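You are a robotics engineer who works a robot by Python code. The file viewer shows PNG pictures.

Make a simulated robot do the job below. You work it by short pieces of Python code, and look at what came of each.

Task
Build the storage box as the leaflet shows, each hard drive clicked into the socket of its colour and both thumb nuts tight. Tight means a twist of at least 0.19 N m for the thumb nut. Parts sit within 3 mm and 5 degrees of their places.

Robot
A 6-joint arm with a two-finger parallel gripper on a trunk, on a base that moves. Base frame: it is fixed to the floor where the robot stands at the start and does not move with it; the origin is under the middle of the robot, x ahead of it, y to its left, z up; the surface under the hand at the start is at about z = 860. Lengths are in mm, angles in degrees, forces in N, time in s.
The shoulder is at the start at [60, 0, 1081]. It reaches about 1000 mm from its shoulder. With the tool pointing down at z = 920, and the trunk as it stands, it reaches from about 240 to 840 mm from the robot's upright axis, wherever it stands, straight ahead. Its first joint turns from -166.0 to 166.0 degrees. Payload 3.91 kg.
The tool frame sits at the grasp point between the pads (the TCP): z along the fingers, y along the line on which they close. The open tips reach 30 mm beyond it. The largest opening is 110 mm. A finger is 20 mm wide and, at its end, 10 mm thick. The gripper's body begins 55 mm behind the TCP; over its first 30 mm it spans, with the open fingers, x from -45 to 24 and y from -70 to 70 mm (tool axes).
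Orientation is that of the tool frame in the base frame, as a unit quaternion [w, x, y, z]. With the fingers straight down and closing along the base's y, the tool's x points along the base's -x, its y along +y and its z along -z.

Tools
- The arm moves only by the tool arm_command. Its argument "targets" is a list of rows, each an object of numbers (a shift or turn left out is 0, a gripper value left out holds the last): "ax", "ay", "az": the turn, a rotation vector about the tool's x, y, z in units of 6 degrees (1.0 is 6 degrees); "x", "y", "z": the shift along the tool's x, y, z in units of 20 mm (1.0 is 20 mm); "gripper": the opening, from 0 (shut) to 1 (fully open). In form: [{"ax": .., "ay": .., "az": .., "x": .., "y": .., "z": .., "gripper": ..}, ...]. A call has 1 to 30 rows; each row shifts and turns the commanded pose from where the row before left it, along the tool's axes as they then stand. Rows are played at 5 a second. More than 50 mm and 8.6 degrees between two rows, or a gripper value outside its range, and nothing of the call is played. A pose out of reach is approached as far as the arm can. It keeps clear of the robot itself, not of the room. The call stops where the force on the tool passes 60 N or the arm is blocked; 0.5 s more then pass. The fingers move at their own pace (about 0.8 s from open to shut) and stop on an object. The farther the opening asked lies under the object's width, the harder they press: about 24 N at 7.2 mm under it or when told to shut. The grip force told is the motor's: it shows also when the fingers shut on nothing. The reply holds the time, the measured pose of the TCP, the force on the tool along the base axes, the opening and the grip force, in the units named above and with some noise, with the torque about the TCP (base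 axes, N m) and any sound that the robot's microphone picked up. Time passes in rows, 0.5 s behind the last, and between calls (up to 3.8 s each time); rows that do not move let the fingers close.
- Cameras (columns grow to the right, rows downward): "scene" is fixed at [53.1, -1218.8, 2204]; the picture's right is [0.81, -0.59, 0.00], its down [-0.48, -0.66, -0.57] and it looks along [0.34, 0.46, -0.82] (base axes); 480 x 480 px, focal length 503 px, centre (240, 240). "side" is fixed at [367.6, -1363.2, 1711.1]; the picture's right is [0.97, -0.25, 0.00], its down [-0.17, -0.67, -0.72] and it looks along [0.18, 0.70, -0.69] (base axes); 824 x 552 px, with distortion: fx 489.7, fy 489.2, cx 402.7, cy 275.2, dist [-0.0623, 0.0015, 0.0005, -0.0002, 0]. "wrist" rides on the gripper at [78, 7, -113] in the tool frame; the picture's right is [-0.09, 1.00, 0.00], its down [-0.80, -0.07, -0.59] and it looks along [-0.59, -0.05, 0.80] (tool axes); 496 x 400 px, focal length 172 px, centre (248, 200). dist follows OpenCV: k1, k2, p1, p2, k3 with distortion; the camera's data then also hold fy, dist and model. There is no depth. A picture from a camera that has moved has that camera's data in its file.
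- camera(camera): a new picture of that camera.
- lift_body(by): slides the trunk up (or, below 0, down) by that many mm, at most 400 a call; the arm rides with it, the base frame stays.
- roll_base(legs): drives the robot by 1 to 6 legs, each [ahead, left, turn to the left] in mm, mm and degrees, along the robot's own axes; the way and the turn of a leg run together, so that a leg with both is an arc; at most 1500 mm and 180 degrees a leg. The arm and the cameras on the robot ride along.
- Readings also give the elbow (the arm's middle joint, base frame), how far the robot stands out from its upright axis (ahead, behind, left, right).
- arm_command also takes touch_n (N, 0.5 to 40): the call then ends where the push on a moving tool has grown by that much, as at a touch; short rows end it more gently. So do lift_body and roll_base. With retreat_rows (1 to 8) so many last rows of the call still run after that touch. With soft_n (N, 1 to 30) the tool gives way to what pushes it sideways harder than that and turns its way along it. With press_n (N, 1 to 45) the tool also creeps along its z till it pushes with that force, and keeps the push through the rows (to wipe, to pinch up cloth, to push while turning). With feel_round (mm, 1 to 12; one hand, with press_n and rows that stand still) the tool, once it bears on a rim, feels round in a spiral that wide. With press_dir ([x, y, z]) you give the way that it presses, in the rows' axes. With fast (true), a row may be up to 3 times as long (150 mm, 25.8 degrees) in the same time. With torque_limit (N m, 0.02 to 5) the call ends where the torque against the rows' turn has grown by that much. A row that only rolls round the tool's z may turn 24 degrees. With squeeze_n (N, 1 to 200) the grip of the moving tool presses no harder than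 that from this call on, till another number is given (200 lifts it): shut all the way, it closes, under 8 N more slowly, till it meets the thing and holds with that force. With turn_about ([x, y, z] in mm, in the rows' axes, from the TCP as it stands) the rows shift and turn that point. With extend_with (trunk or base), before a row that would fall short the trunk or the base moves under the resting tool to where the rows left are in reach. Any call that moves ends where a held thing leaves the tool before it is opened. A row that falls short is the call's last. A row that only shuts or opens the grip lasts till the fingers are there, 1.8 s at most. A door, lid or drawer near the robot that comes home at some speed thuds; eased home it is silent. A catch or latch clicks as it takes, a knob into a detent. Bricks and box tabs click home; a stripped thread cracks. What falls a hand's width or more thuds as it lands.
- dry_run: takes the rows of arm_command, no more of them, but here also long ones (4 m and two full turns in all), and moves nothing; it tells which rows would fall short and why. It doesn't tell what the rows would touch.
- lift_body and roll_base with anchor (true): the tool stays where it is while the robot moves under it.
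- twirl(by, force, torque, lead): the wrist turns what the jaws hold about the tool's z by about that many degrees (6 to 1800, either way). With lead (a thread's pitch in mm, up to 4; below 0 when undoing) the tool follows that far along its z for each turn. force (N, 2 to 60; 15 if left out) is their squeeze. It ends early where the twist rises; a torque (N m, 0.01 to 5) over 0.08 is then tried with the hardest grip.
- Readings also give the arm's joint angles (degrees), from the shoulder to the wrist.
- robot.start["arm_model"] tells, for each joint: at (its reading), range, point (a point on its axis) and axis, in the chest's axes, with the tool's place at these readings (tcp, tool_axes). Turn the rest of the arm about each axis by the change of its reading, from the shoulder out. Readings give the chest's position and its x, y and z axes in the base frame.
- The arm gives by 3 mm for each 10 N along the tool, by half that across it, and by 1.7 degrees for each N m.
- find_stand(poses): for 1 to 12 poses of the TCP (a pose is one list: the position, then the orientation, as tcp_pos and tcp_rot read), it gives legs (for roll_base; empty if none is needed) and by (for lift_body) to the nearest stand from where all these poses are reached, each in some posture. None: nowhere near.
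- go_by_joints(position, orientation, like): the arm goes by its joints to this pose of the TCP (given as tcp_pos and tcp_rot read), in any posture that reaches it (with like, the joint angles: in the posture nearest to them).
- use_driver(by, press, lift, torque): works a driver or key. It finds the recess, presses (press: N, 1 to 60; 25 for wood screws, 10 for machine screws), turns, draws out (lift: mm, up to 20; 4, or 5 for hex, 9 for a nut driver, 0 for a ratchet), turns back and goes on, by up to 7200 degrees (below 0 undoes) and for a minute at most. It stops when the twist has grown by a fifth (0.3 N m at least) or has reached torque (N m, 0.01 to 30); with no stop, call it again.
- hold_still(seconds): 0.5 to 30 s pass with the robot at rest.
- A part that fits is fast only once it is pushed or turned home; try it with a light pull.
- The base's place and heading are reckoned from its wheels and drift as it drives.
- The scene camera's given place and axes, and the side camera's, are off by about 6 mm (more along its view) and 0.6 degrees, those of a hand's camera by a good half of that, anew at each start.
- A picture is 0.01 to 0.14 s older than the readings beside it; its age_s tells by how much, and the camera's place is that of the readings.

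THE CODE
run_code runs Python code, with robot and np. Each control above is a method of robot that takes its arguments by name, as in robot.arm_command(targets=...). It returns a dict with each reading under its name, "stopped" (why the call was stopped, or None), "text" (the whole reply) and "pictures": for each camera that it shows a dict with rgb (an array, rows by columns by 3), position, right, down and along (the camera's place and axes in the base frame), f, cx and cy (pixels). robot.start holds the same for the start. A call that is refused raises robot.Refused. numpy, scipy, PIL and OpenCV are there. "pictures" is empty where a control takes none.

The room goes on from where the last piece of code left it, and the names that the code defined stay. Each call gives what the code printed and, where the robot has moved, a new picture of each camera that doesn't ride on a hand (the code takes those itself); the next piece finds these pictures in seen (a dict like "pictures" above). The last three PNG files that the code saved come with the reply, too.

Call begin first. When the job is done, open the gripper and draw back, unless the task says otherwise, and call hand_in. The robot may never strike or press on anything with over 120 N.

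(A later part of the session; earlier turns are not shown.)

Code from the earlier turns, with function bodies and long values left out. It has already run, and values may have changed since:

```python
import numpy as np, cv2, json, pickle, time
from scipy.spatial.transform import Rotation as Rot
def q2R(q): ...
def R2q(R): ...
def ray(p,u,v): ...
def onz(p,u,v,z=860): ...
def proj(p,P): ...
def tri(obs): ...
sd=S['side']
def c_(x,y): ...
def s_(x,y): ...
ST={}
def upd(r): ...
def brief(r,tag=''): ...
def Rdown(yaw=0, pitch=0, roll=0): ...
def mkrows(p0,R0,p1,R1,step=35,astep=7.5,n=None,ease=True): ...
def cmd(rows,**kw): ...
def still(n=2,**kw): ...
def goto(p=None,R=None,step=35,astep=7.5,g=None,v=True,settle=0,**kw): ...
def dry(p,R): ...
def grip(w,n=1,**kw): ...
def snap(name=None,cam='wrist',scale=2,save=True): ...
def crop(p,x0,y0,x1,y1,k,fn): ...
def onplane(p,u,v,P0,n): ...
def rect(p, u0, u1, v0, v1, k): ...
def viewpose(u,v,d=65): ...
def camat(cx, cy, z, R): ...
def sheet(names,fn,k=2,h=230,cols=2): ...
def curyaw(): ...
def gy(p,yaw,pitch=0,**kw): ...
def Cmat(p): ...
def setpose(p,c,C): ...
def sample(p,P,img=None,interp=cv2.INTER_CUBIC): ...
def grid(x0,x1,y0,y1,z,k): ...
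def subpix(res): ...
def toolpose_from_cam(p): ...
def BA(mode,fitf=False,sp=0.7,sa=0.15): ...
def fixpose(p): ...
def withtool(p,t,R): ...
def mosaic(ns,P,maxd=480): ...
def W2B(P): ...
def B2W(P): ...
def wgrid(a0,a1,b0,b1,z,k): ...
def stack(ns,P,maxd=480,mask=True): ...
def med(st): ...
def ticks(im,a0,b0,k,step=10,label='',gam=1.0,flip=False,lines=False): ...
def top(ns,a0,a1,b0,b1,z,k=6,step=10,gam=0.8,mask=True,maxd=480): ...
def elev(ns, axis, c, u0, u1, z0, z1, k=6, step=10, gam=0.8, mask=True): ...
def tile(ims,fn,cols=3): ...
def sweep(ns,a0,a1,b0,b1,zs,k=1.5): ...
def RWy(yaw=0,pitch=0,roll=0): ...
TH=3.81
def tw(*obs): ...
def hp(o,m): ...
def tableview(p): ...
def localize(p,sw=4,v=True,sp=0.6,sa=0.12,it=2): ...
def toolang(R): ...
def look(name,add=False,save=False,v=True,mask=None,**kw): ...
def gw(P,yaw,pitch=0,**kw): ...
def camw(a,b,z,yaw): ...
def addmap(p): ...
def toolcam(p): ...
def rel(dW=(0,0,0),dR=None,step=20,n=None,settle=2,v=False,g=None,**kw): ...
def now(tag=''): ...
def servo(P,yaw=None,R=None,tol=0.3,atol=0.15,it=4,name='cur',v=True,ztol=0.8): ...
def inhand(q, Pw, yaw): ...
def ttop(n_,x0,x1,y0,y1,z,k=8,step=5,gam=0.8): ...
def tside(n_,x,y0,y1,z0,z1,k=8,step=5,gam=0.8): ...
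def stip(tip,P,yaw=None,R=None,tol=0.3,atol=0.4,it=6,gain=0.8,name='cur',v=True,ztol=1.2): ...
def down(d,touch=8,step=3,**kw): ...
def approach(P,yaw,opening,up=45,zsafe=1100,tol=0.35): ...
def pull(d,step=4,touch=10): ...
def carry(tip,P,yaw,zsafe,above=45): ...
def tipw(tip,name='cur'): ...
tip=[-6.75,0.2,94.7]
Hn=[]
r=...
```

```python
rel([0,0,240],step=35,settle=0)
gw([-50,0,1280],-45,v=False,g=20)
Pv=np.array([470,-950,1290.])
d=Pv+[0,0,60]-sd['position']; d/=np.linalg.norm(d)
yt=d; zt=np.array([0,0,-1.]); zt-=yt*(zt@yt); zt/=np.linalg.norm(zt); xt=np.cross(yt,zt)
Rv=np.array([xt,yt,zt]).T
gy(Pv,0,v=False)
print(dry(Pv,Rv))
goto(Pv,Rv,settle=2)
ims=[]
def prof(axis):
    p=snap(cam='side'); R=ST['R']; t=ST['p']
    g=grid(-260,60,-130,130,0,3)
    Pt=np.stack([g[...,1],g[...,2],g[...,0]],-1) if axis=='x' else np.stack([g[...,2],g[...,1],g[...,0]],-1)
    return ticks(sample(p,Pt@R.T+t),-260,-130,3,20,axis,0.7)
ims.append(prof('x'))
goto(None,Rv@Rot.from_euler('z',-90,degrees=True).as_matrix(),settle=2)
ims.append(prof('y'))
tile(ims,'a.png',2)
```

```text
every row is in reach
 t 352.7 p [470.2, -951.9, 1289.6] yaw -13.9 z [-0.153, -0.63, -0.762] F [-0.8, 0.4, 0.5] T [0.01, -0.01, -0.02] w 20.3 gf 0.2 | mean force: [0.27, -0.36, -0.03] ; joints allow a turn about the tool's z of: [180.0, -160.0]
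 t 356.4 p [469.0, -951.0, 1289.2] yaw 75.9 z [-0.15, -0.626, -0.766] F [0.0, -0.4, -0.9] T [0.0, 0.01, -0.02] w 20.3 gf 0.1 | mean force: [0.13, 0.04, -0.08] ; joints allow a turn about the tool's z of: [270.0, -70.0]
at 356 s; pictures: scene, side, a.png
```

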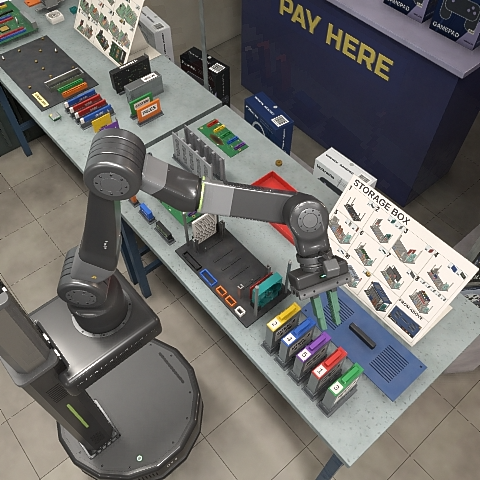

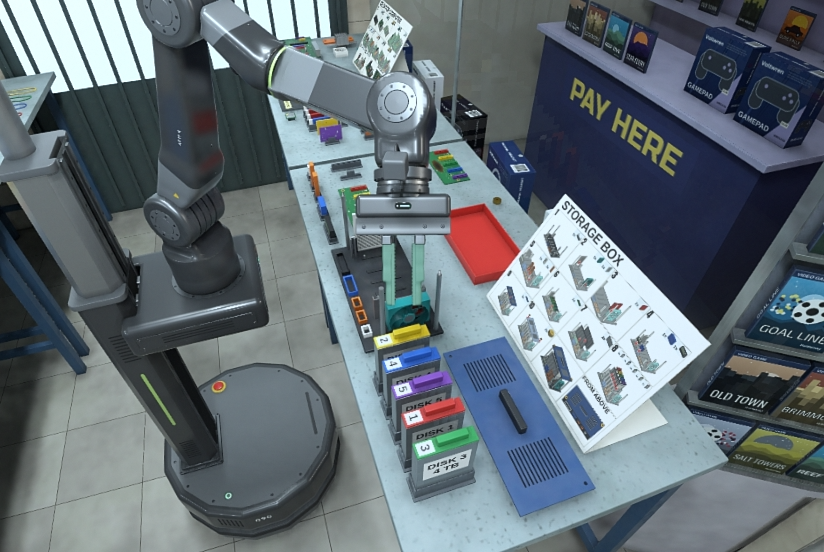

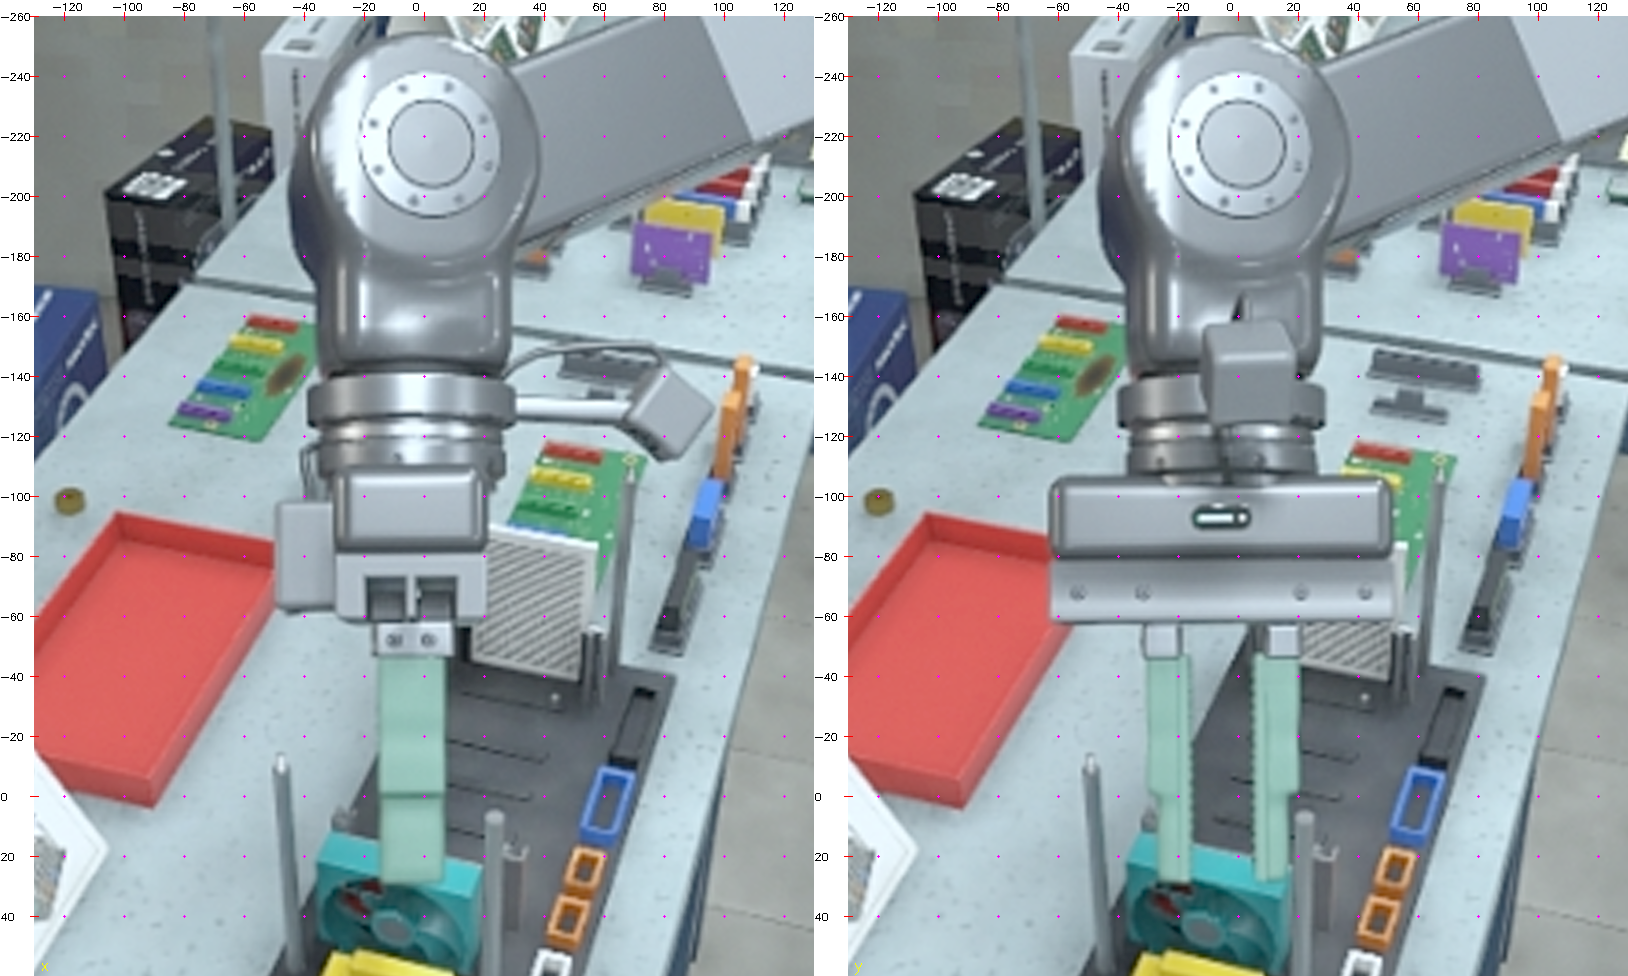

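```python
goto(None,Rdown(90+TH),v=False)
gw([-50,100,1200],90,v=False)
def pick_small(b,ztop,thick,depth=10,off=0,h=None):
    P=np.array([-75.0,b,ztop])
    q=approach(P+[0,off,depth],90,thick+18,zsafe=1110)
    grip(0,2); q=look('g',v=False)
    t,_=inhand(q,[P[0],P[1],862.3],0); print('tip in hand',t); t[1]=0.2
    pull(26,step=3); look('g2',v=False)
    return t
def place_small(tip,b,zs=1140):
    q=carry(tip,[-73.0,b,888],90,zs,above=40)
    if q is None: return
    r=down(20,touch=5,step=1.5); t=tipw(tip)
    if t[2]<881:
        r=still(8,press_n=12); brief(r); t=tipw(tip)
    return t
def release(w,up=None):
    r=still(5,press_n=1.5); grip(w,1); r=rel([0,0,36],n=9,touch_n=5)
    if not r['stopped']: rel([0,0,1110-B2W(ST['p'])[2]])
tip=pick_small(350,902.3,16)
tile([ttop('g2',-10,60,-25,25,10),ttop('g2',-10,60,-25,25,50)],'b.png',2)
t=place_small(tip,22.0)
sheet(['g2','cur'],'a.png')
```

```text
stip n=4 e [-0.79  1.32  0.69] ea [-0.04  0.11 -0.12]
 stip n=4 e [-0.61  0.96  0.19] ea [-0.03  0.11 -0.12]
 stip n=4 e [ 0.61 -1.31  0.96] ea [-0.05  0.2  -0.15]
 stip n=4 e [ 0.05 -0.53  1.34] ea [-0.03  0.21 -0.12]
 stip n=4 e [-1.88 -0.32  0.33] ea [-0.04  0.14 -0.11]
 stip n=4 e [ 1.63 -0.46 -0.48] ea [-0.04  0.25 -0.11]
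grip t 376.5 p [421.1, -204.3, 913.3] yaw 93.9 z [-0.001, 0.001, -1.0] F [0.9, 1.1, -0.1] T [0.04, -0.06, -0.04] w 14.9 gf 24.4 | mean force: [0.66, 0.24, 0.21] ; joints allow a turn about the tool's z of: [210.0, -130.0]
tip in hand [ 0.07 -0.26 50.9 ]
pull W [-78.15 349.52 939.7 ] ang [90.08 -0.16  0.17] F [-0.12 -0.29 -0.7 ] T [ 0.    0.01 -0.01] w 14.9 gf 23.9
 stip n=42 e [-2.06 -0.09  0.06] ea [ 0.11 -0.18 -0.12]
 stip n=39 e [ 0.93 -0.4  -0.48] ea [ 0.16 -0.18 -0.11]
 stip n=41 e [ 0.1   0.8  -0.25] ea [ 0.14 -0.2  -0.13]
 stip n=39 e [ 0.54 -0.6  -0.14] ea [ 0.16 -0.23 -0.12]
 stip n=39 e [ 0.37  0.34 -0.27] ea [ 0.11 -0.15 -0.11]
 stip n=39 e [ 0.43  0.25 -0.21] ea [ 0.15 -0.13 -0.11]
 stip n=39 e [ 0.39 -0.27 -0.79] ea [ 0.14 -0.18 -0.11]
 stip n=42 e [-0.81 -0.56 -0.77] ea [ 0.17 -0.14 -0.09]
 t 402.6 p [444.4, -531.0, 930.2] yaw 93.9 z [-0.006, -0.0, -1.0] F [-0.2, 1.5, -0.9] T [0.12, 0.03, -0.03] w 14.9 gf 24.4 | joints allow a turn about the tool's z of: [260.0, -80.0] ; stopped in row 9: the force on the tool changed by as much as was asked; the commanded pose now lies on the row's line, as far along as the tool got
down W [-73.59  22.19 930.2 ] ang [90.08 -0.32  0.01] F [-0.1   1.51 -0.9 ] T [ 0.12  0.02 -0.03] w 14.9 gf 24.4
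tip [-73.12  22.27 879.76] ang [90.11 -0.18 -0.01] n 36
 t 404.4 p [445.2, -530.3, 924.2] yaw 93.8 z [-0.006, -0.0, -1.0] F [-3.2, 2.8, 9.9] T [0.08, 0.14, -0.01] w 14.9 gf 23.9 | mean force: [-3.09, 2.47, 6.12] ; joints allow a turn about the tool's z of: [260.0, -80.0]
tip [-73.08  22.39 873.51] ang [90.11 -0.34 -0.06] n 34
at 404 s; pictures: scene, side, b.png, a.png
```

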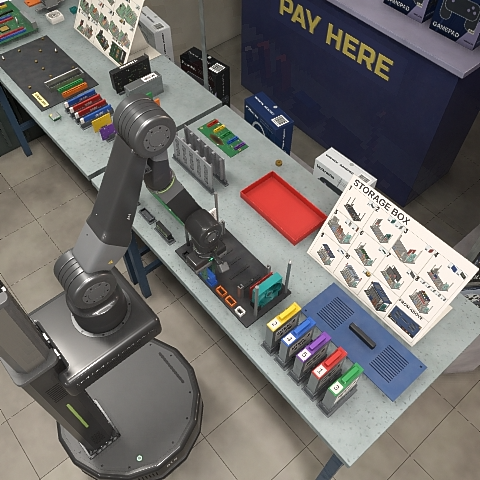

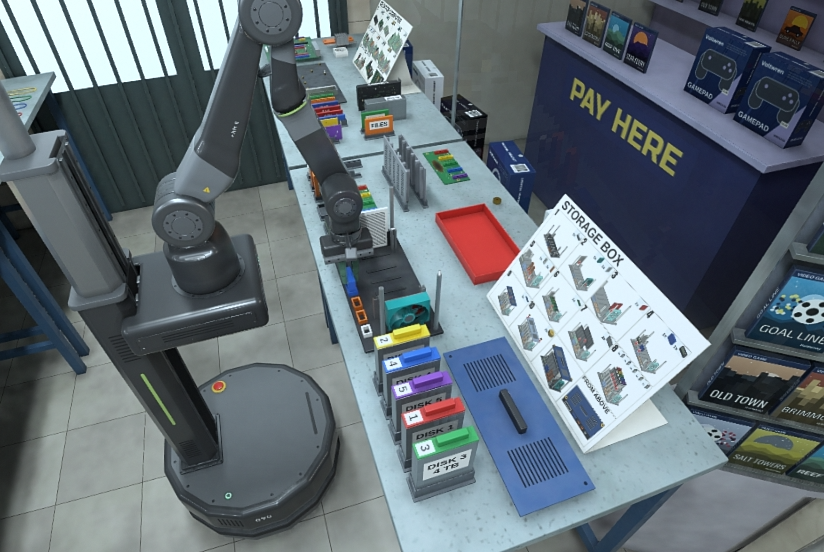

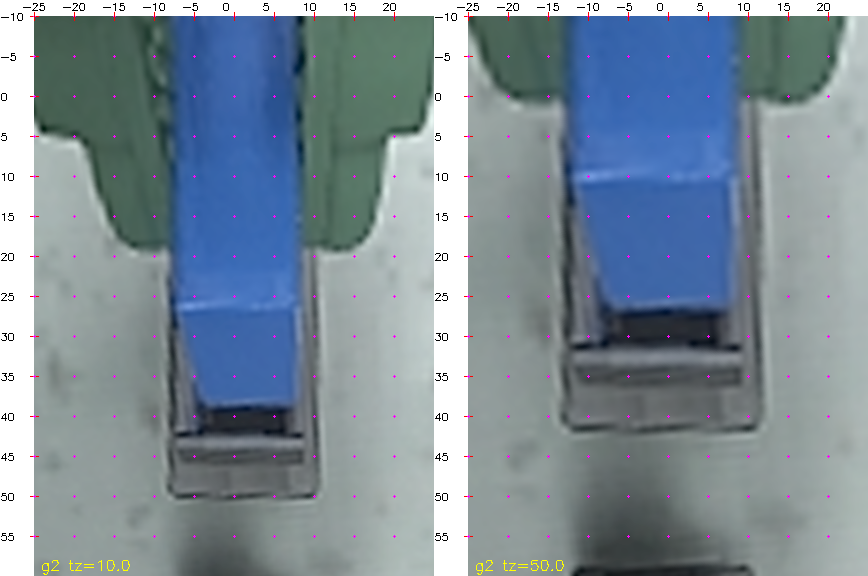

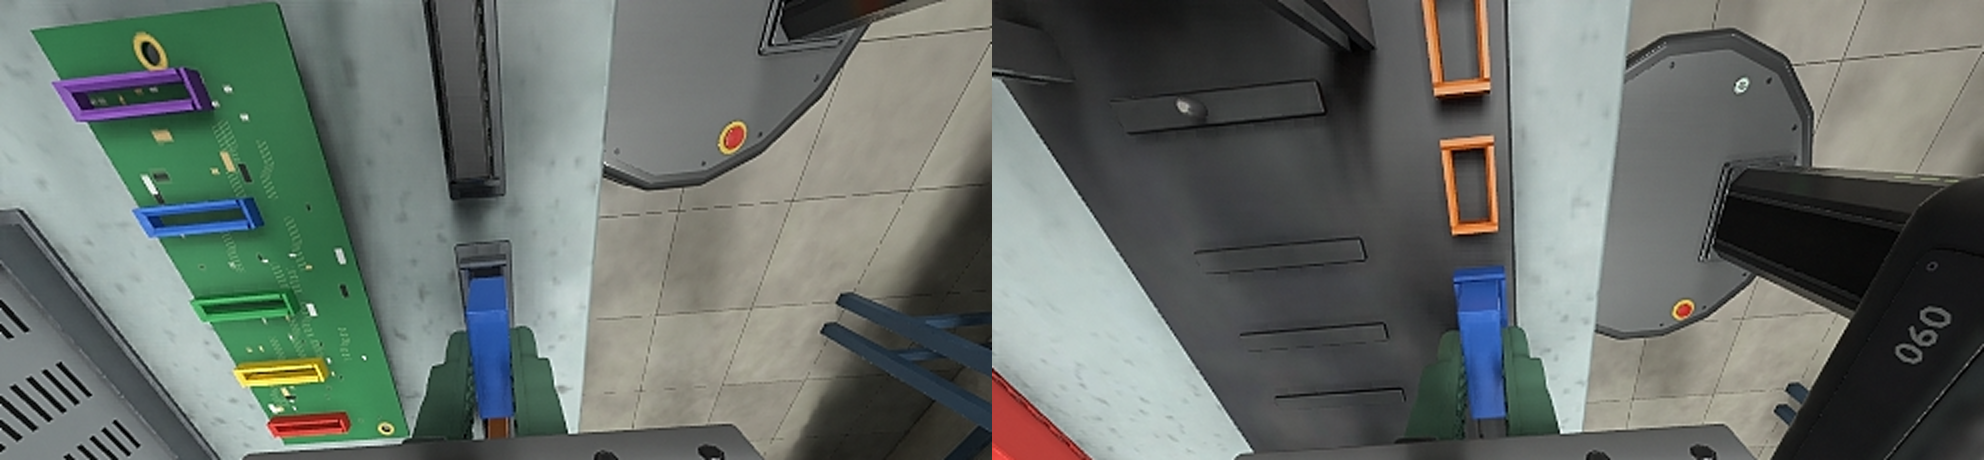

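```python
r=still(10,press_n=18,soft_n=1.5); brief(r); t=tipw(tip)
tile([ttop('cur',-10,60,-25,25,10)],'b.png',1)
```

```text
t 406.6 p [444.8, -531.0, 921.4] yaw 93.8 z [-0.001, 0.001, -1.0] F [-1.7, 0.5, 15.2] T [0.25, 0.08, 0.0] w 14.9 gf 23.3 | mean force: [-1.81, 0.49, 14.29] ; joints allow a turn about the tool's z of: [260.0, -80.0] ; heard: snap
tip [-73.02  22.39 869.83] ang [90.11 -0.11  0.03] n 30
at 407 s; pictures: scene, side, b.png
```

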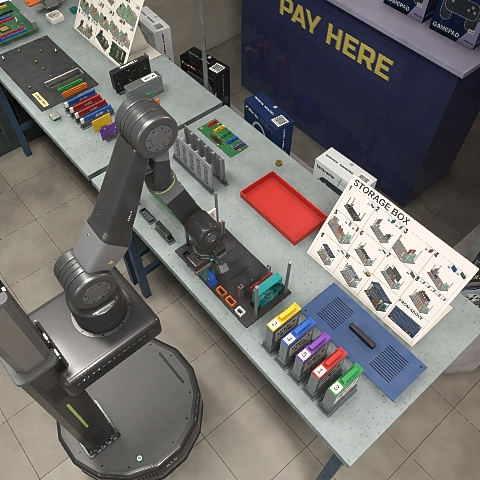

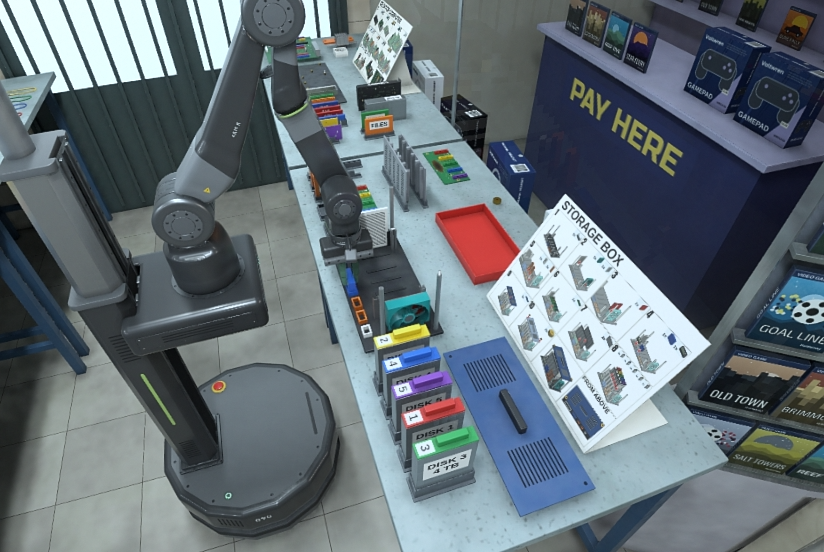

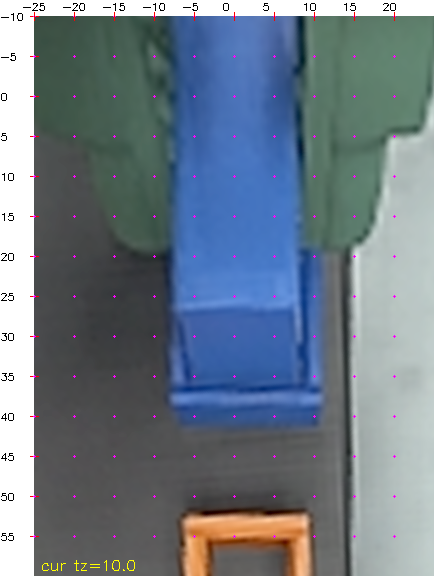

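```python
release(30)
def place_small(tip,b,zs=1140):
    q=carry(tip,[-73.0,b,888],90,zs,above=40)
    if q is None: return
    r=down(20,touch=5,step=1.5); t=tipw(tip)
    if t[2]<881.5:
        r=still(14,press_n=18,soft_n=1.5); brief(r); t=tipw(tip)
    return t
tip=pick_small(250,900.3,14,depth=11,off=-6)
tile([ttop('g2',-10,60,-25,25,11),ttop('g2',-10,60,-25,25,49)],'b.png',2)
sheet(['g','g2'],'a.png')
```

```text
grip t 408.6 p [446.0, -531.5, 920.5] yaw 94.1 z [0.001, 0.001, -1.0] F [-0.2, 0.1, -0.2] T [-0.01, -0.03, 0.0] w 30.4 gf 0.1 | mean force: [-0.79, 0.61, 0.16] ; joints allow a turn about the tool's z of: [260.0, -80.0]
 stip n=25 e [-0.95 -0.08  0.26] ea [-0.12 -0.08 -0.05]
 stip n=25 e [0.37 0.34 0.62] ea [-0.18 -0.09 -0.12]
 stip n=27 e [0.46 0.5  0.69] ea [-0.17 -0.09 -0.16]
 stip n=27 e [-0.17 -0.48  0.27] ea [-0.13 -0.05 -0.08]
 stip n=27 e [-0.33  0.95  1.04] ea [-0.1  -0.   -0.06]
 stip n=26 e [-0.26 -0.58  0.9 ] ea [-0.08 -0.04 -0.02]
grip t 426.3 p [428.1, -309.0, 910.6] yaw 93.8 z [0.002, -0.004, -1.0] F [-0.1, -0.7, 0.3] T [-0.02, -0.02, 0.0] w 12.9 gf 24.0 | mean force: [0.01, -0.17, 0.1] ; joints allow a turn about the tool's z of: [220.0, -120.0]
tip in hand [-5.11 -0.18 47.8 ]
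pull W [-75.35 244.1  938.3 ] ang [90.    0.07 -0.25] F [-0.76  0.65 -0.4 ] T [-0.01  0.   -0.04] w 12.9 gf 24.1
at 429 s; pictures: scene, side, b.png, a.png
```

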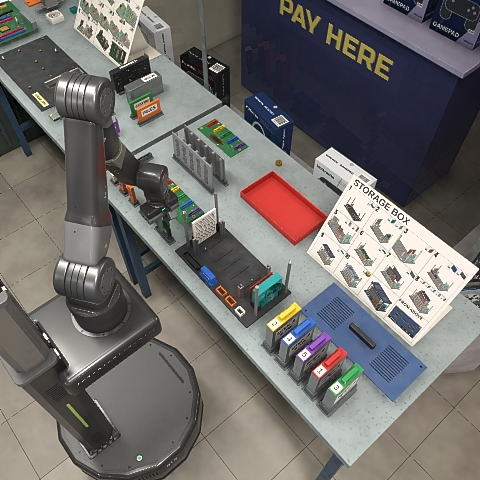

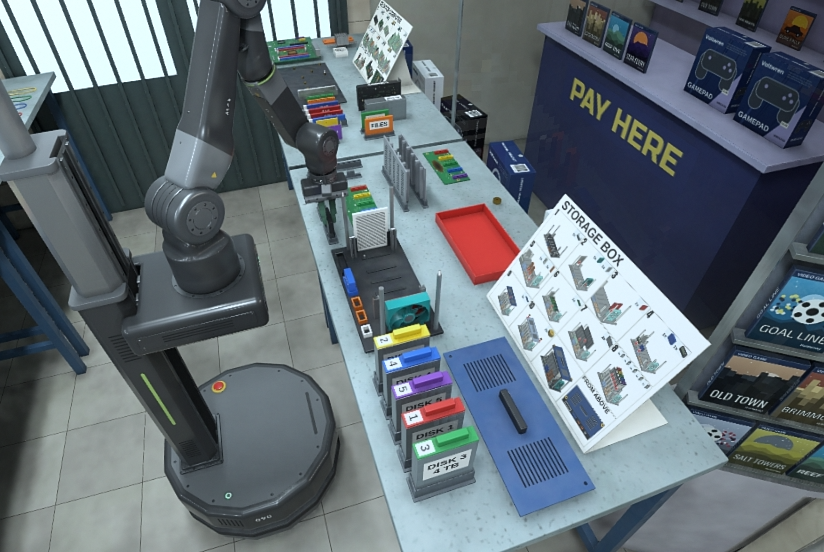

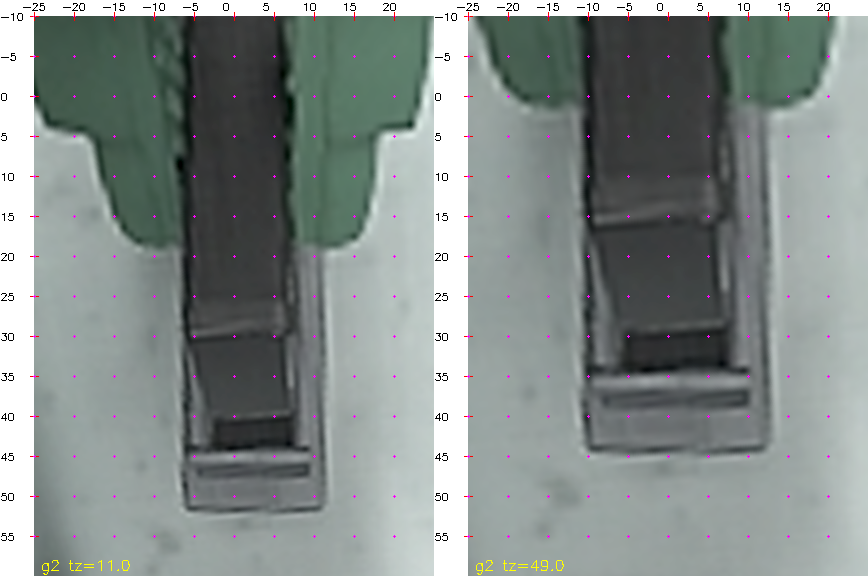

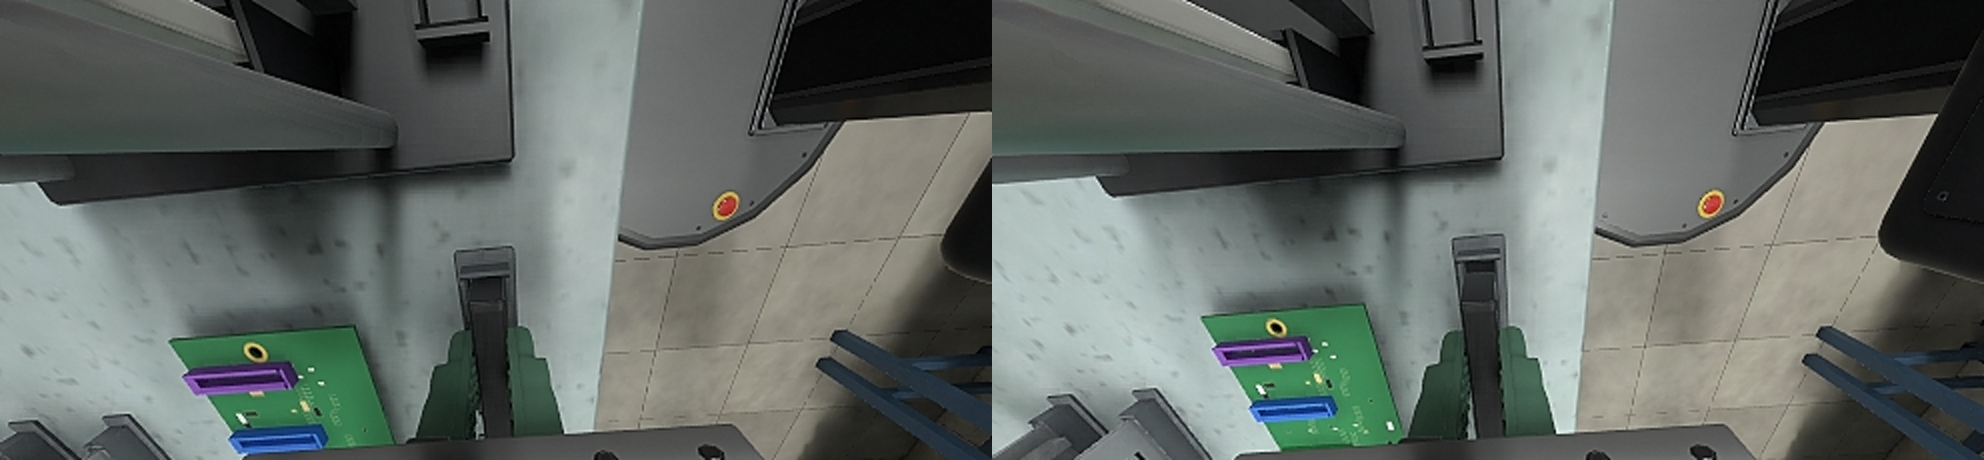

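```python
t=place_small(tip,105.0)
sheet(['cur'],'a.png',cols=1)
```

```text
stip n=36 e [-1.14 -0.09 -0.17] ea [-0.03  0.12 -0.05]
 stip n=35 e [-0.42 -0.09  0.19] ea [-0.02  0.04 -0.05]
 stip n=35 e [-0.5  -0.09  0.18] ea [-0.02  0.05 -0.06]
 stip n=35 e [ 0.21 -0.1  -0.33] ea [-0.01  0.05 -0.07]
 t 446.6 p [439.9, -454.2, 929.1] yaw 94.0 z [0.0, -0.0, -1.0] F [0.8, -1.4, 0.9] T [-0.06, 0.0, -0.03] w 12.9 gf 23.8 | joints allow a turn about the tool's z of: [250.0, -90.0] ; stopped in row 8: the force on the tool changed by as much as was asked; the commanded pose now lies on the row's line, as far along as the tool got
down W [-72.98  99.12 929.1 ] ang [90.16  0.    0.  ] F [ 0.71 -1.45  0.9 ] T [-0.06  0.   -0.03] w 12.9 gf 23.8
tip [-73.07 105.53 880.99] ang [90.07  0.05 -0.07] n 31
 t 449.6 p [439.5, -453.9, 919.2] yaw 94.0 z [0.001, -0.001, -1.0] F [1.9, -0.1, 15.8] T [-0.08, 0.09, -0.02] w 12.9 gf 24.2 | mean force: [-0.02, -0.84, 12.43] ; joints allow a turn about the tool's z of: [250.0, -90.0] ; heard: snap
tip [-72.87 104.54 870.76] ang [90.06  0.14 -0.05] n 26
at 450 s; pictures: scene, side, a.png
```

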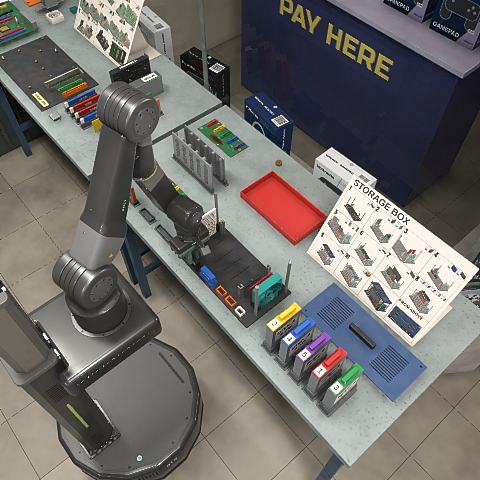

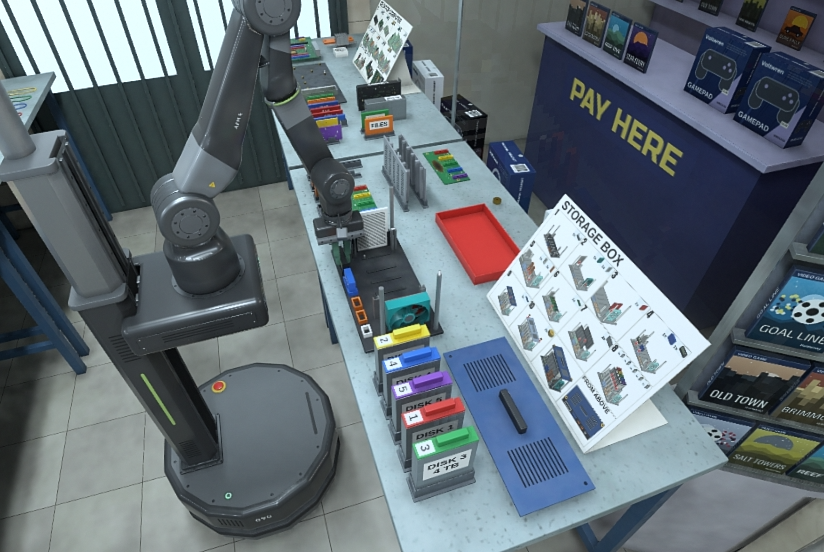

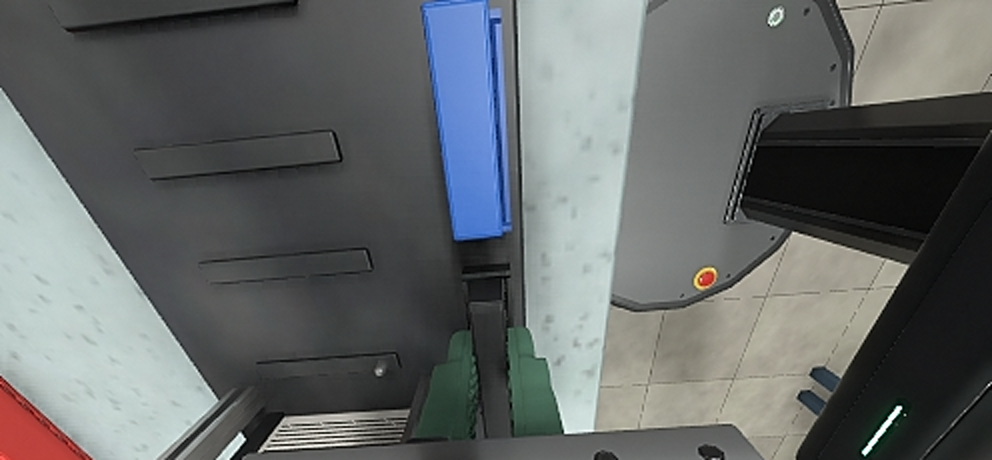

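```python
release(26)
print('disk2 top corners',tw(('B1',1198-992,137),('B7',1034-992,20),('B6',921,163)),tw(('B1',1281-992,329),('B7',1158-992,228),('B0',105,333)))
print('handle',tw(('B1',1178-992,224),('B7',1030-992,108)))
tip=pick_small(550,906.3,12,depth=12,off=2)
tile([ttop('g2',-10,60,-25,25,12),ttop('g2',-10,60,-25,25,56)],'b.png',2)
sheet(['g','g2'],'a.png')
```

```text
grip t 451.8 p [439.5, -455.2, 917.6] yaw 93.8 z [-0.007, 0.004, -1.0] F [0.0, -0.5, 0.3] T [-0.04, -0.05, 0.0] w 25.7 gf 0.1 | mean force: [0.7, 0.23, 0.11] ; joints allow a turn about the tool's z of: [250.0, -90.0]
disk2 top corners (array([ -85.53, -247.91, 1001.48]), [1.65, 1.53, 1.25]) (array([  16.08, -248.14, 1000.99]), [0.49, 0.53, 0.48])
handle (array([ -50.55, -268.65, 1014.33]), [0.2, 0.19])
 stip n=18 e [-0.8  -0.19 -0.46] ea [0.14 0.1  0.03]
 stip n=18 e [-0.71 -0.39  0.26] ea [0.13 0.09 0.04]
 stip n=18 e [ 0.7   0.96 -0.05] ea [0.07 0.06 0.06]
 stip n=17 e [ 0.38 -0.02 -0.44] ea [0.11 0.05 0.03]
 stip n=19 e [-0.88 -0.23 -0.67] ea [0.07 0.05 0.03]
 stip n=16 e [-0.06  0.32  0.24] ea [0.09 0.09 0.03]
grip t 470.1 p [407.3, -2.6, 917.4] yaw 93.9 z [-0.004, 0.004, -1.0] F [-0.5, -0.3, -1.0] T [-0.01, 0.0, 0.01] w 10.9 gf 24.1 | mean force: [0.11, -0.11, 0.17] ; joints allow a turn about the tool's z of: [200.0, -140.0]
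tip in hand [ 1.88 -0.22 55.83]
pull W [-77.01 551.79 945.2 ] ang [90.08 -0.23  0.25] F [0.41 0.07 0.  ] T [ 0.01  0.01 -0.02] w 10.9 gf 23.8
at 473 s; pictures: scene, side, b.png, a.png
```

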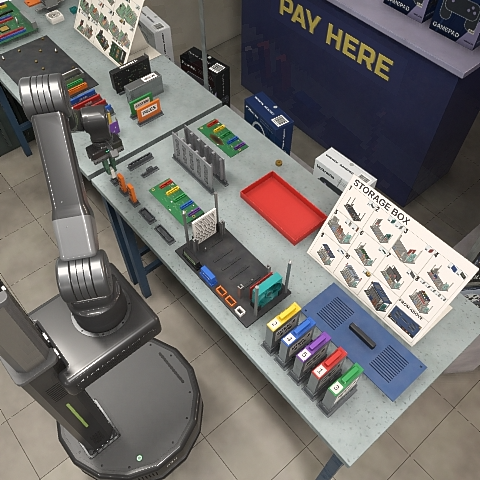

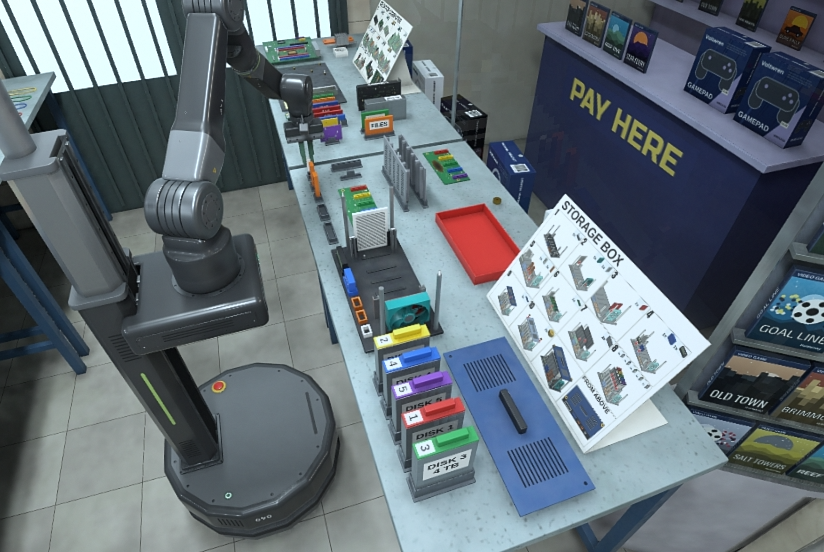

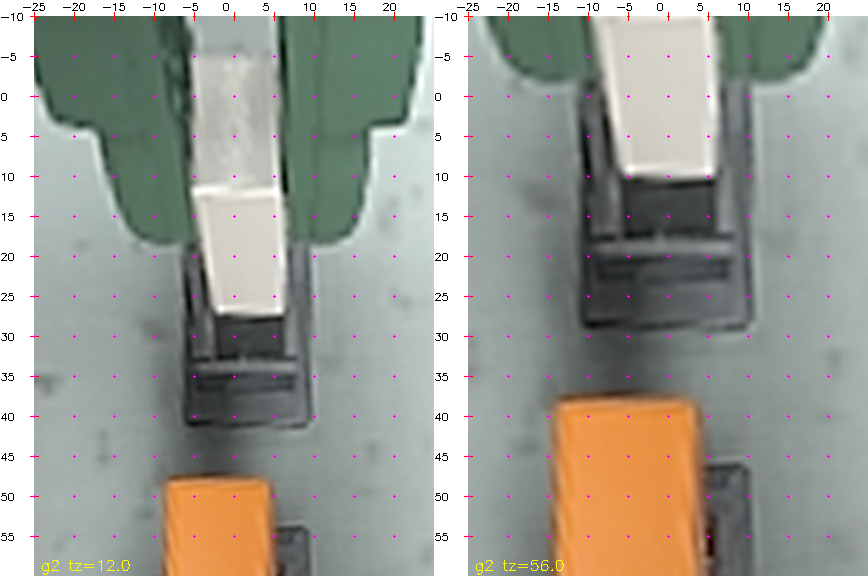

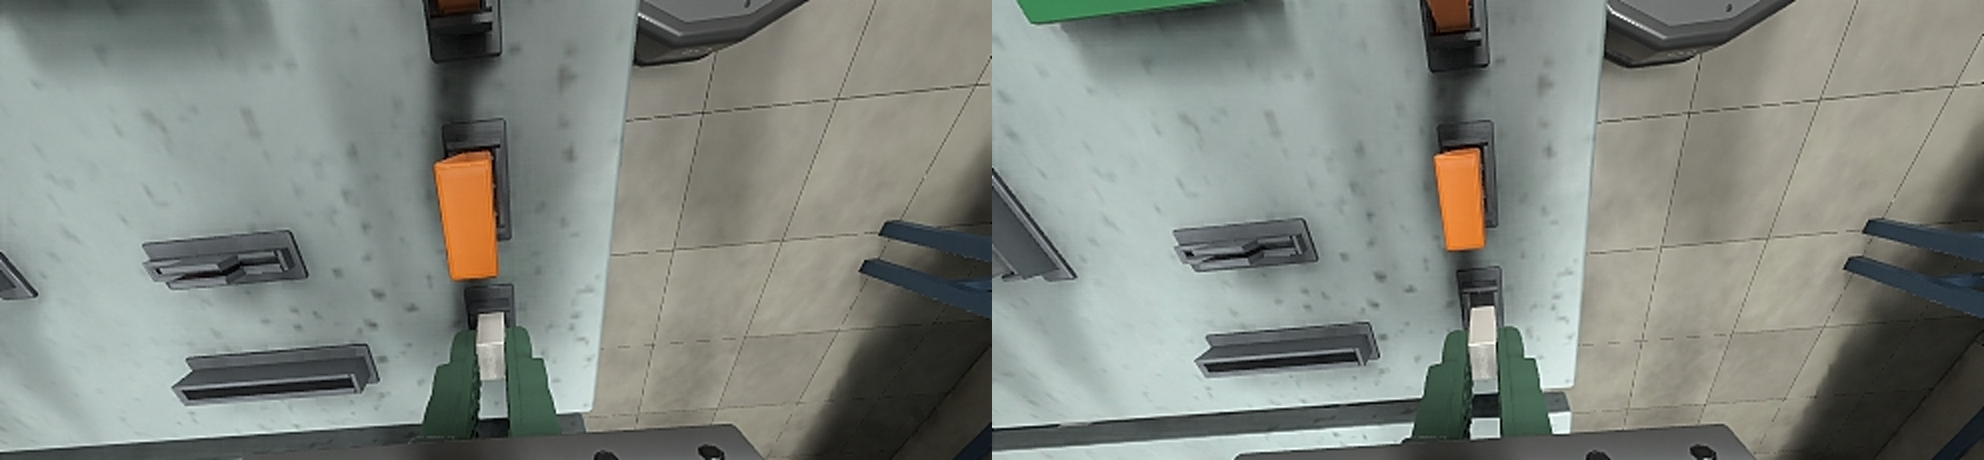

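```python
tip[0]=1.6
t=place_small(tip,-126.0)
sheet(['cur'],'a.png',cols=1)
```

```text
stip n=8 e [ 0.56  0.51 -0.61] ea [-0.09  0.01  0.07]
 stip n=8 e [ 0.04 -0.26  0.1 ] ea [-0.1   0.07  0.04]
 t 493.1 p [455.7, -676.8, 936.4] yaw 93.8 z [0.001, -0.001, -1.0] F [-0.6, -0.7, 0.0] T [-0.04, -0.01, 0.01] w 10.9 gf 24.2 | joints allow a turn about the tool's z of: [290.0, -50.0] ; stopped in row 9: the force on the tool changed by as much as was asked; the commanded pose now lies on the row's line, as far along as the tool got
down W [ -72.   -124.04  936.4 ] ang [90.    0.08 -0.08] F [-0.65 -0.66  0.  ] T [-0.04 -0.01  0.01] w 10.9 gf 24.2
tip [ -72.24 -125.23  880.68] ang [89.95 -0.02 -0.05] n 7
 t 496.0 p [454.5, -677.4, 926.2] yaw 93.8 z [0.006, 0.003, -1.0] F [-0.9, 0.0, 17.1] T [0.08, 0.05, -0.03] w 10.9 gf 24.1 | mean force: [-1.31, -0.94, 12.51] ; joints allow a turn about the tool's z of: [280.0, -50.0] ; heard: snap
tip [ -72.97 -126.04  870.12] ang [89.95  0.18  0.12] n 6
at 496 s; pictures: scene, side, a.png
```

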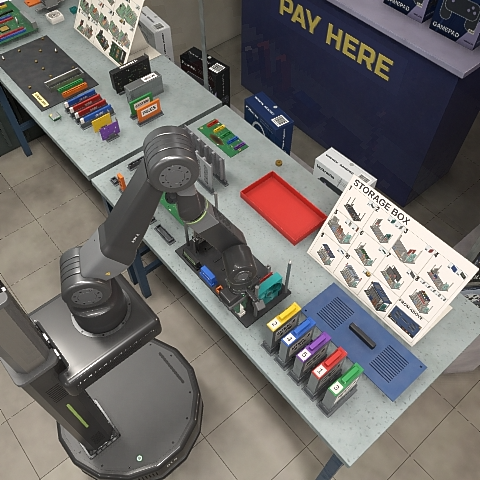

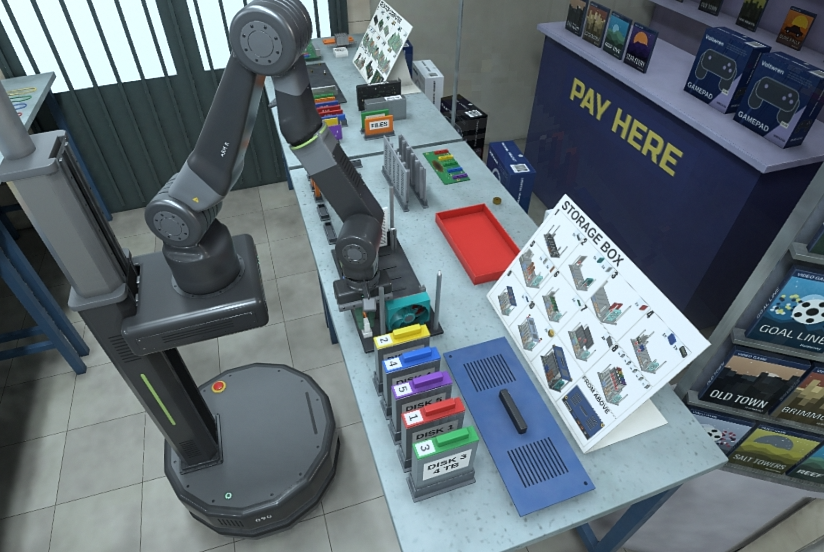

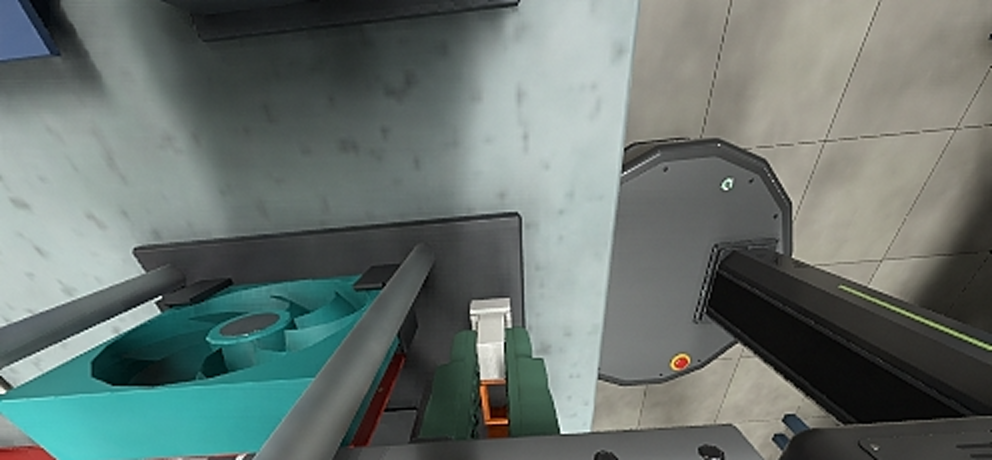

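```python
release(24)
tip=pick_small(490,947.3,12,depth=8)
tile([ttop('g2',-10,60,-25,25,8),ttop('g2',-10,60,-25,25,93)],'b.png',2)
t=place_small(tip,-83.1,zs=1180)
sheet(['g2','cur'],'a.png')
```

```text
grip t 498.2 p [454.8, -677.3, 925.7] yaw 93.7 z [-0.006, -0.0, -1.0] F [0.6, 0.1, 0.7] T [0.01, -0.03, -0.04] w 23.9 gf 0.1 | mean force: [-0.16, 0.29, 0.75] ; joints allow a turn about the tool's z of: [280.0, -50.0]
 stip n=22 e [0.46 0.42 0.17] ea [-0.04 -0.17  0.13]
 stip n=21 e [0.49 0.36 0.15] ea [-0.05 -0.15  0.14]
 stip n=21 e [-0.04 -0.5  -0.2 ] ea [-0.07 -0.17  0.13]
 stip n=21 e [-0.6  -0.14  0.66] ea [-0.01 -0.15  0.13]
 stip n=21 e [ 0.27  0.31 -0.01] ea [-0.04 -0.14  0.13]
grip t 518.2 p [411.9, -64.6, 955.7] yaw 93.6 z [-0.003, -0.0, -1.0] F [-0.6, -0.9, 0.3] T [-0.01, -0.02, 0.0] w 10.9 gf 24.3 | mean force: [0.28, 0.03, -0.09] ; joints allow a turn about the tool's z of: [200.0, -140.0]
tip in hand [-0.09 -0.61 93.33]
pull W [-74.94 489.51 980.6 ] ang [89.84 -0.16  0.01] F [-0.64  0.94 -0.7 ] T [ 0.01  0.03 -0.02] w 10.9 gf 24.3
 stip n=29 e [-0.04  0.76 -0.09] ea [-0.02  0.07  0.08]
 stip n=28 e [-0.72 -0.14  0.43] ea [0.02 0.06 0.09]
 stip n=30 e [-0.43 -0.3  -0.43] ea [-0.01  0.06  0.08]
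 stip n=29 e [0.37 0.28 0.26] ea [0.01 0.08 0.09]
 stip n=31 e [-0.2  -0.59 -0.08] ea [0.02 0.08 0.08]
 stip n=29 e [ 0.55  0.06 -0.58] ea [0.02 0.09 0.08]
 stip n=29 e [ 0.5   0.06 -0.55] ea [0.01 0.08 0.09]
 stip n=32 e [-0.83 -0.1   0.01] ea [0.01 0.1  0.08]
 t 546.2 p [451.8, -635.7, 968.4] yaw 93.8 z [-0.001, 0.001, -1.0] F [-1.1, 0.9, -2.7] T [0.08, 0.12, -0.02] w 10.9 gf 24.3 | joints allow a turn about the tool's z of: [280.0, -60.0] ; stopped in row 12: the force on the tool changed by as much as was asked; the commanded pose now lies on the row's line, as far along as the tool got
down W [-73.16 -82.77 968.4 ] ang [90.   -0.08  0.08] F [-1.04  0.97 -2.7 ] T [ 0.09  0.11 -0.02] w 10.9 gf 24.3
tip [-72.84 -83.09 875.36] ang [89.94 -0.12  0.15] n 23
 t 549.2 p [451.8, -635.7, 963.4] yaw 93.8 z [0.003, 0.0, -1.0] F [-1.1, 0.5, 18.3] T [0.06, 0.1, -0.03] w 10.9 gf 24.3 | mean force: [-1.22, 0.19, 14.81] ; joints allow a turn about the tool's z of: [280.0, -60.0] ; heard: snap
tip [-72.79 -83.17 870.3 ] ang [89.97  0.14  0.01] n 27
at 549 s; pictures: scene, side, b.png, a.png
```

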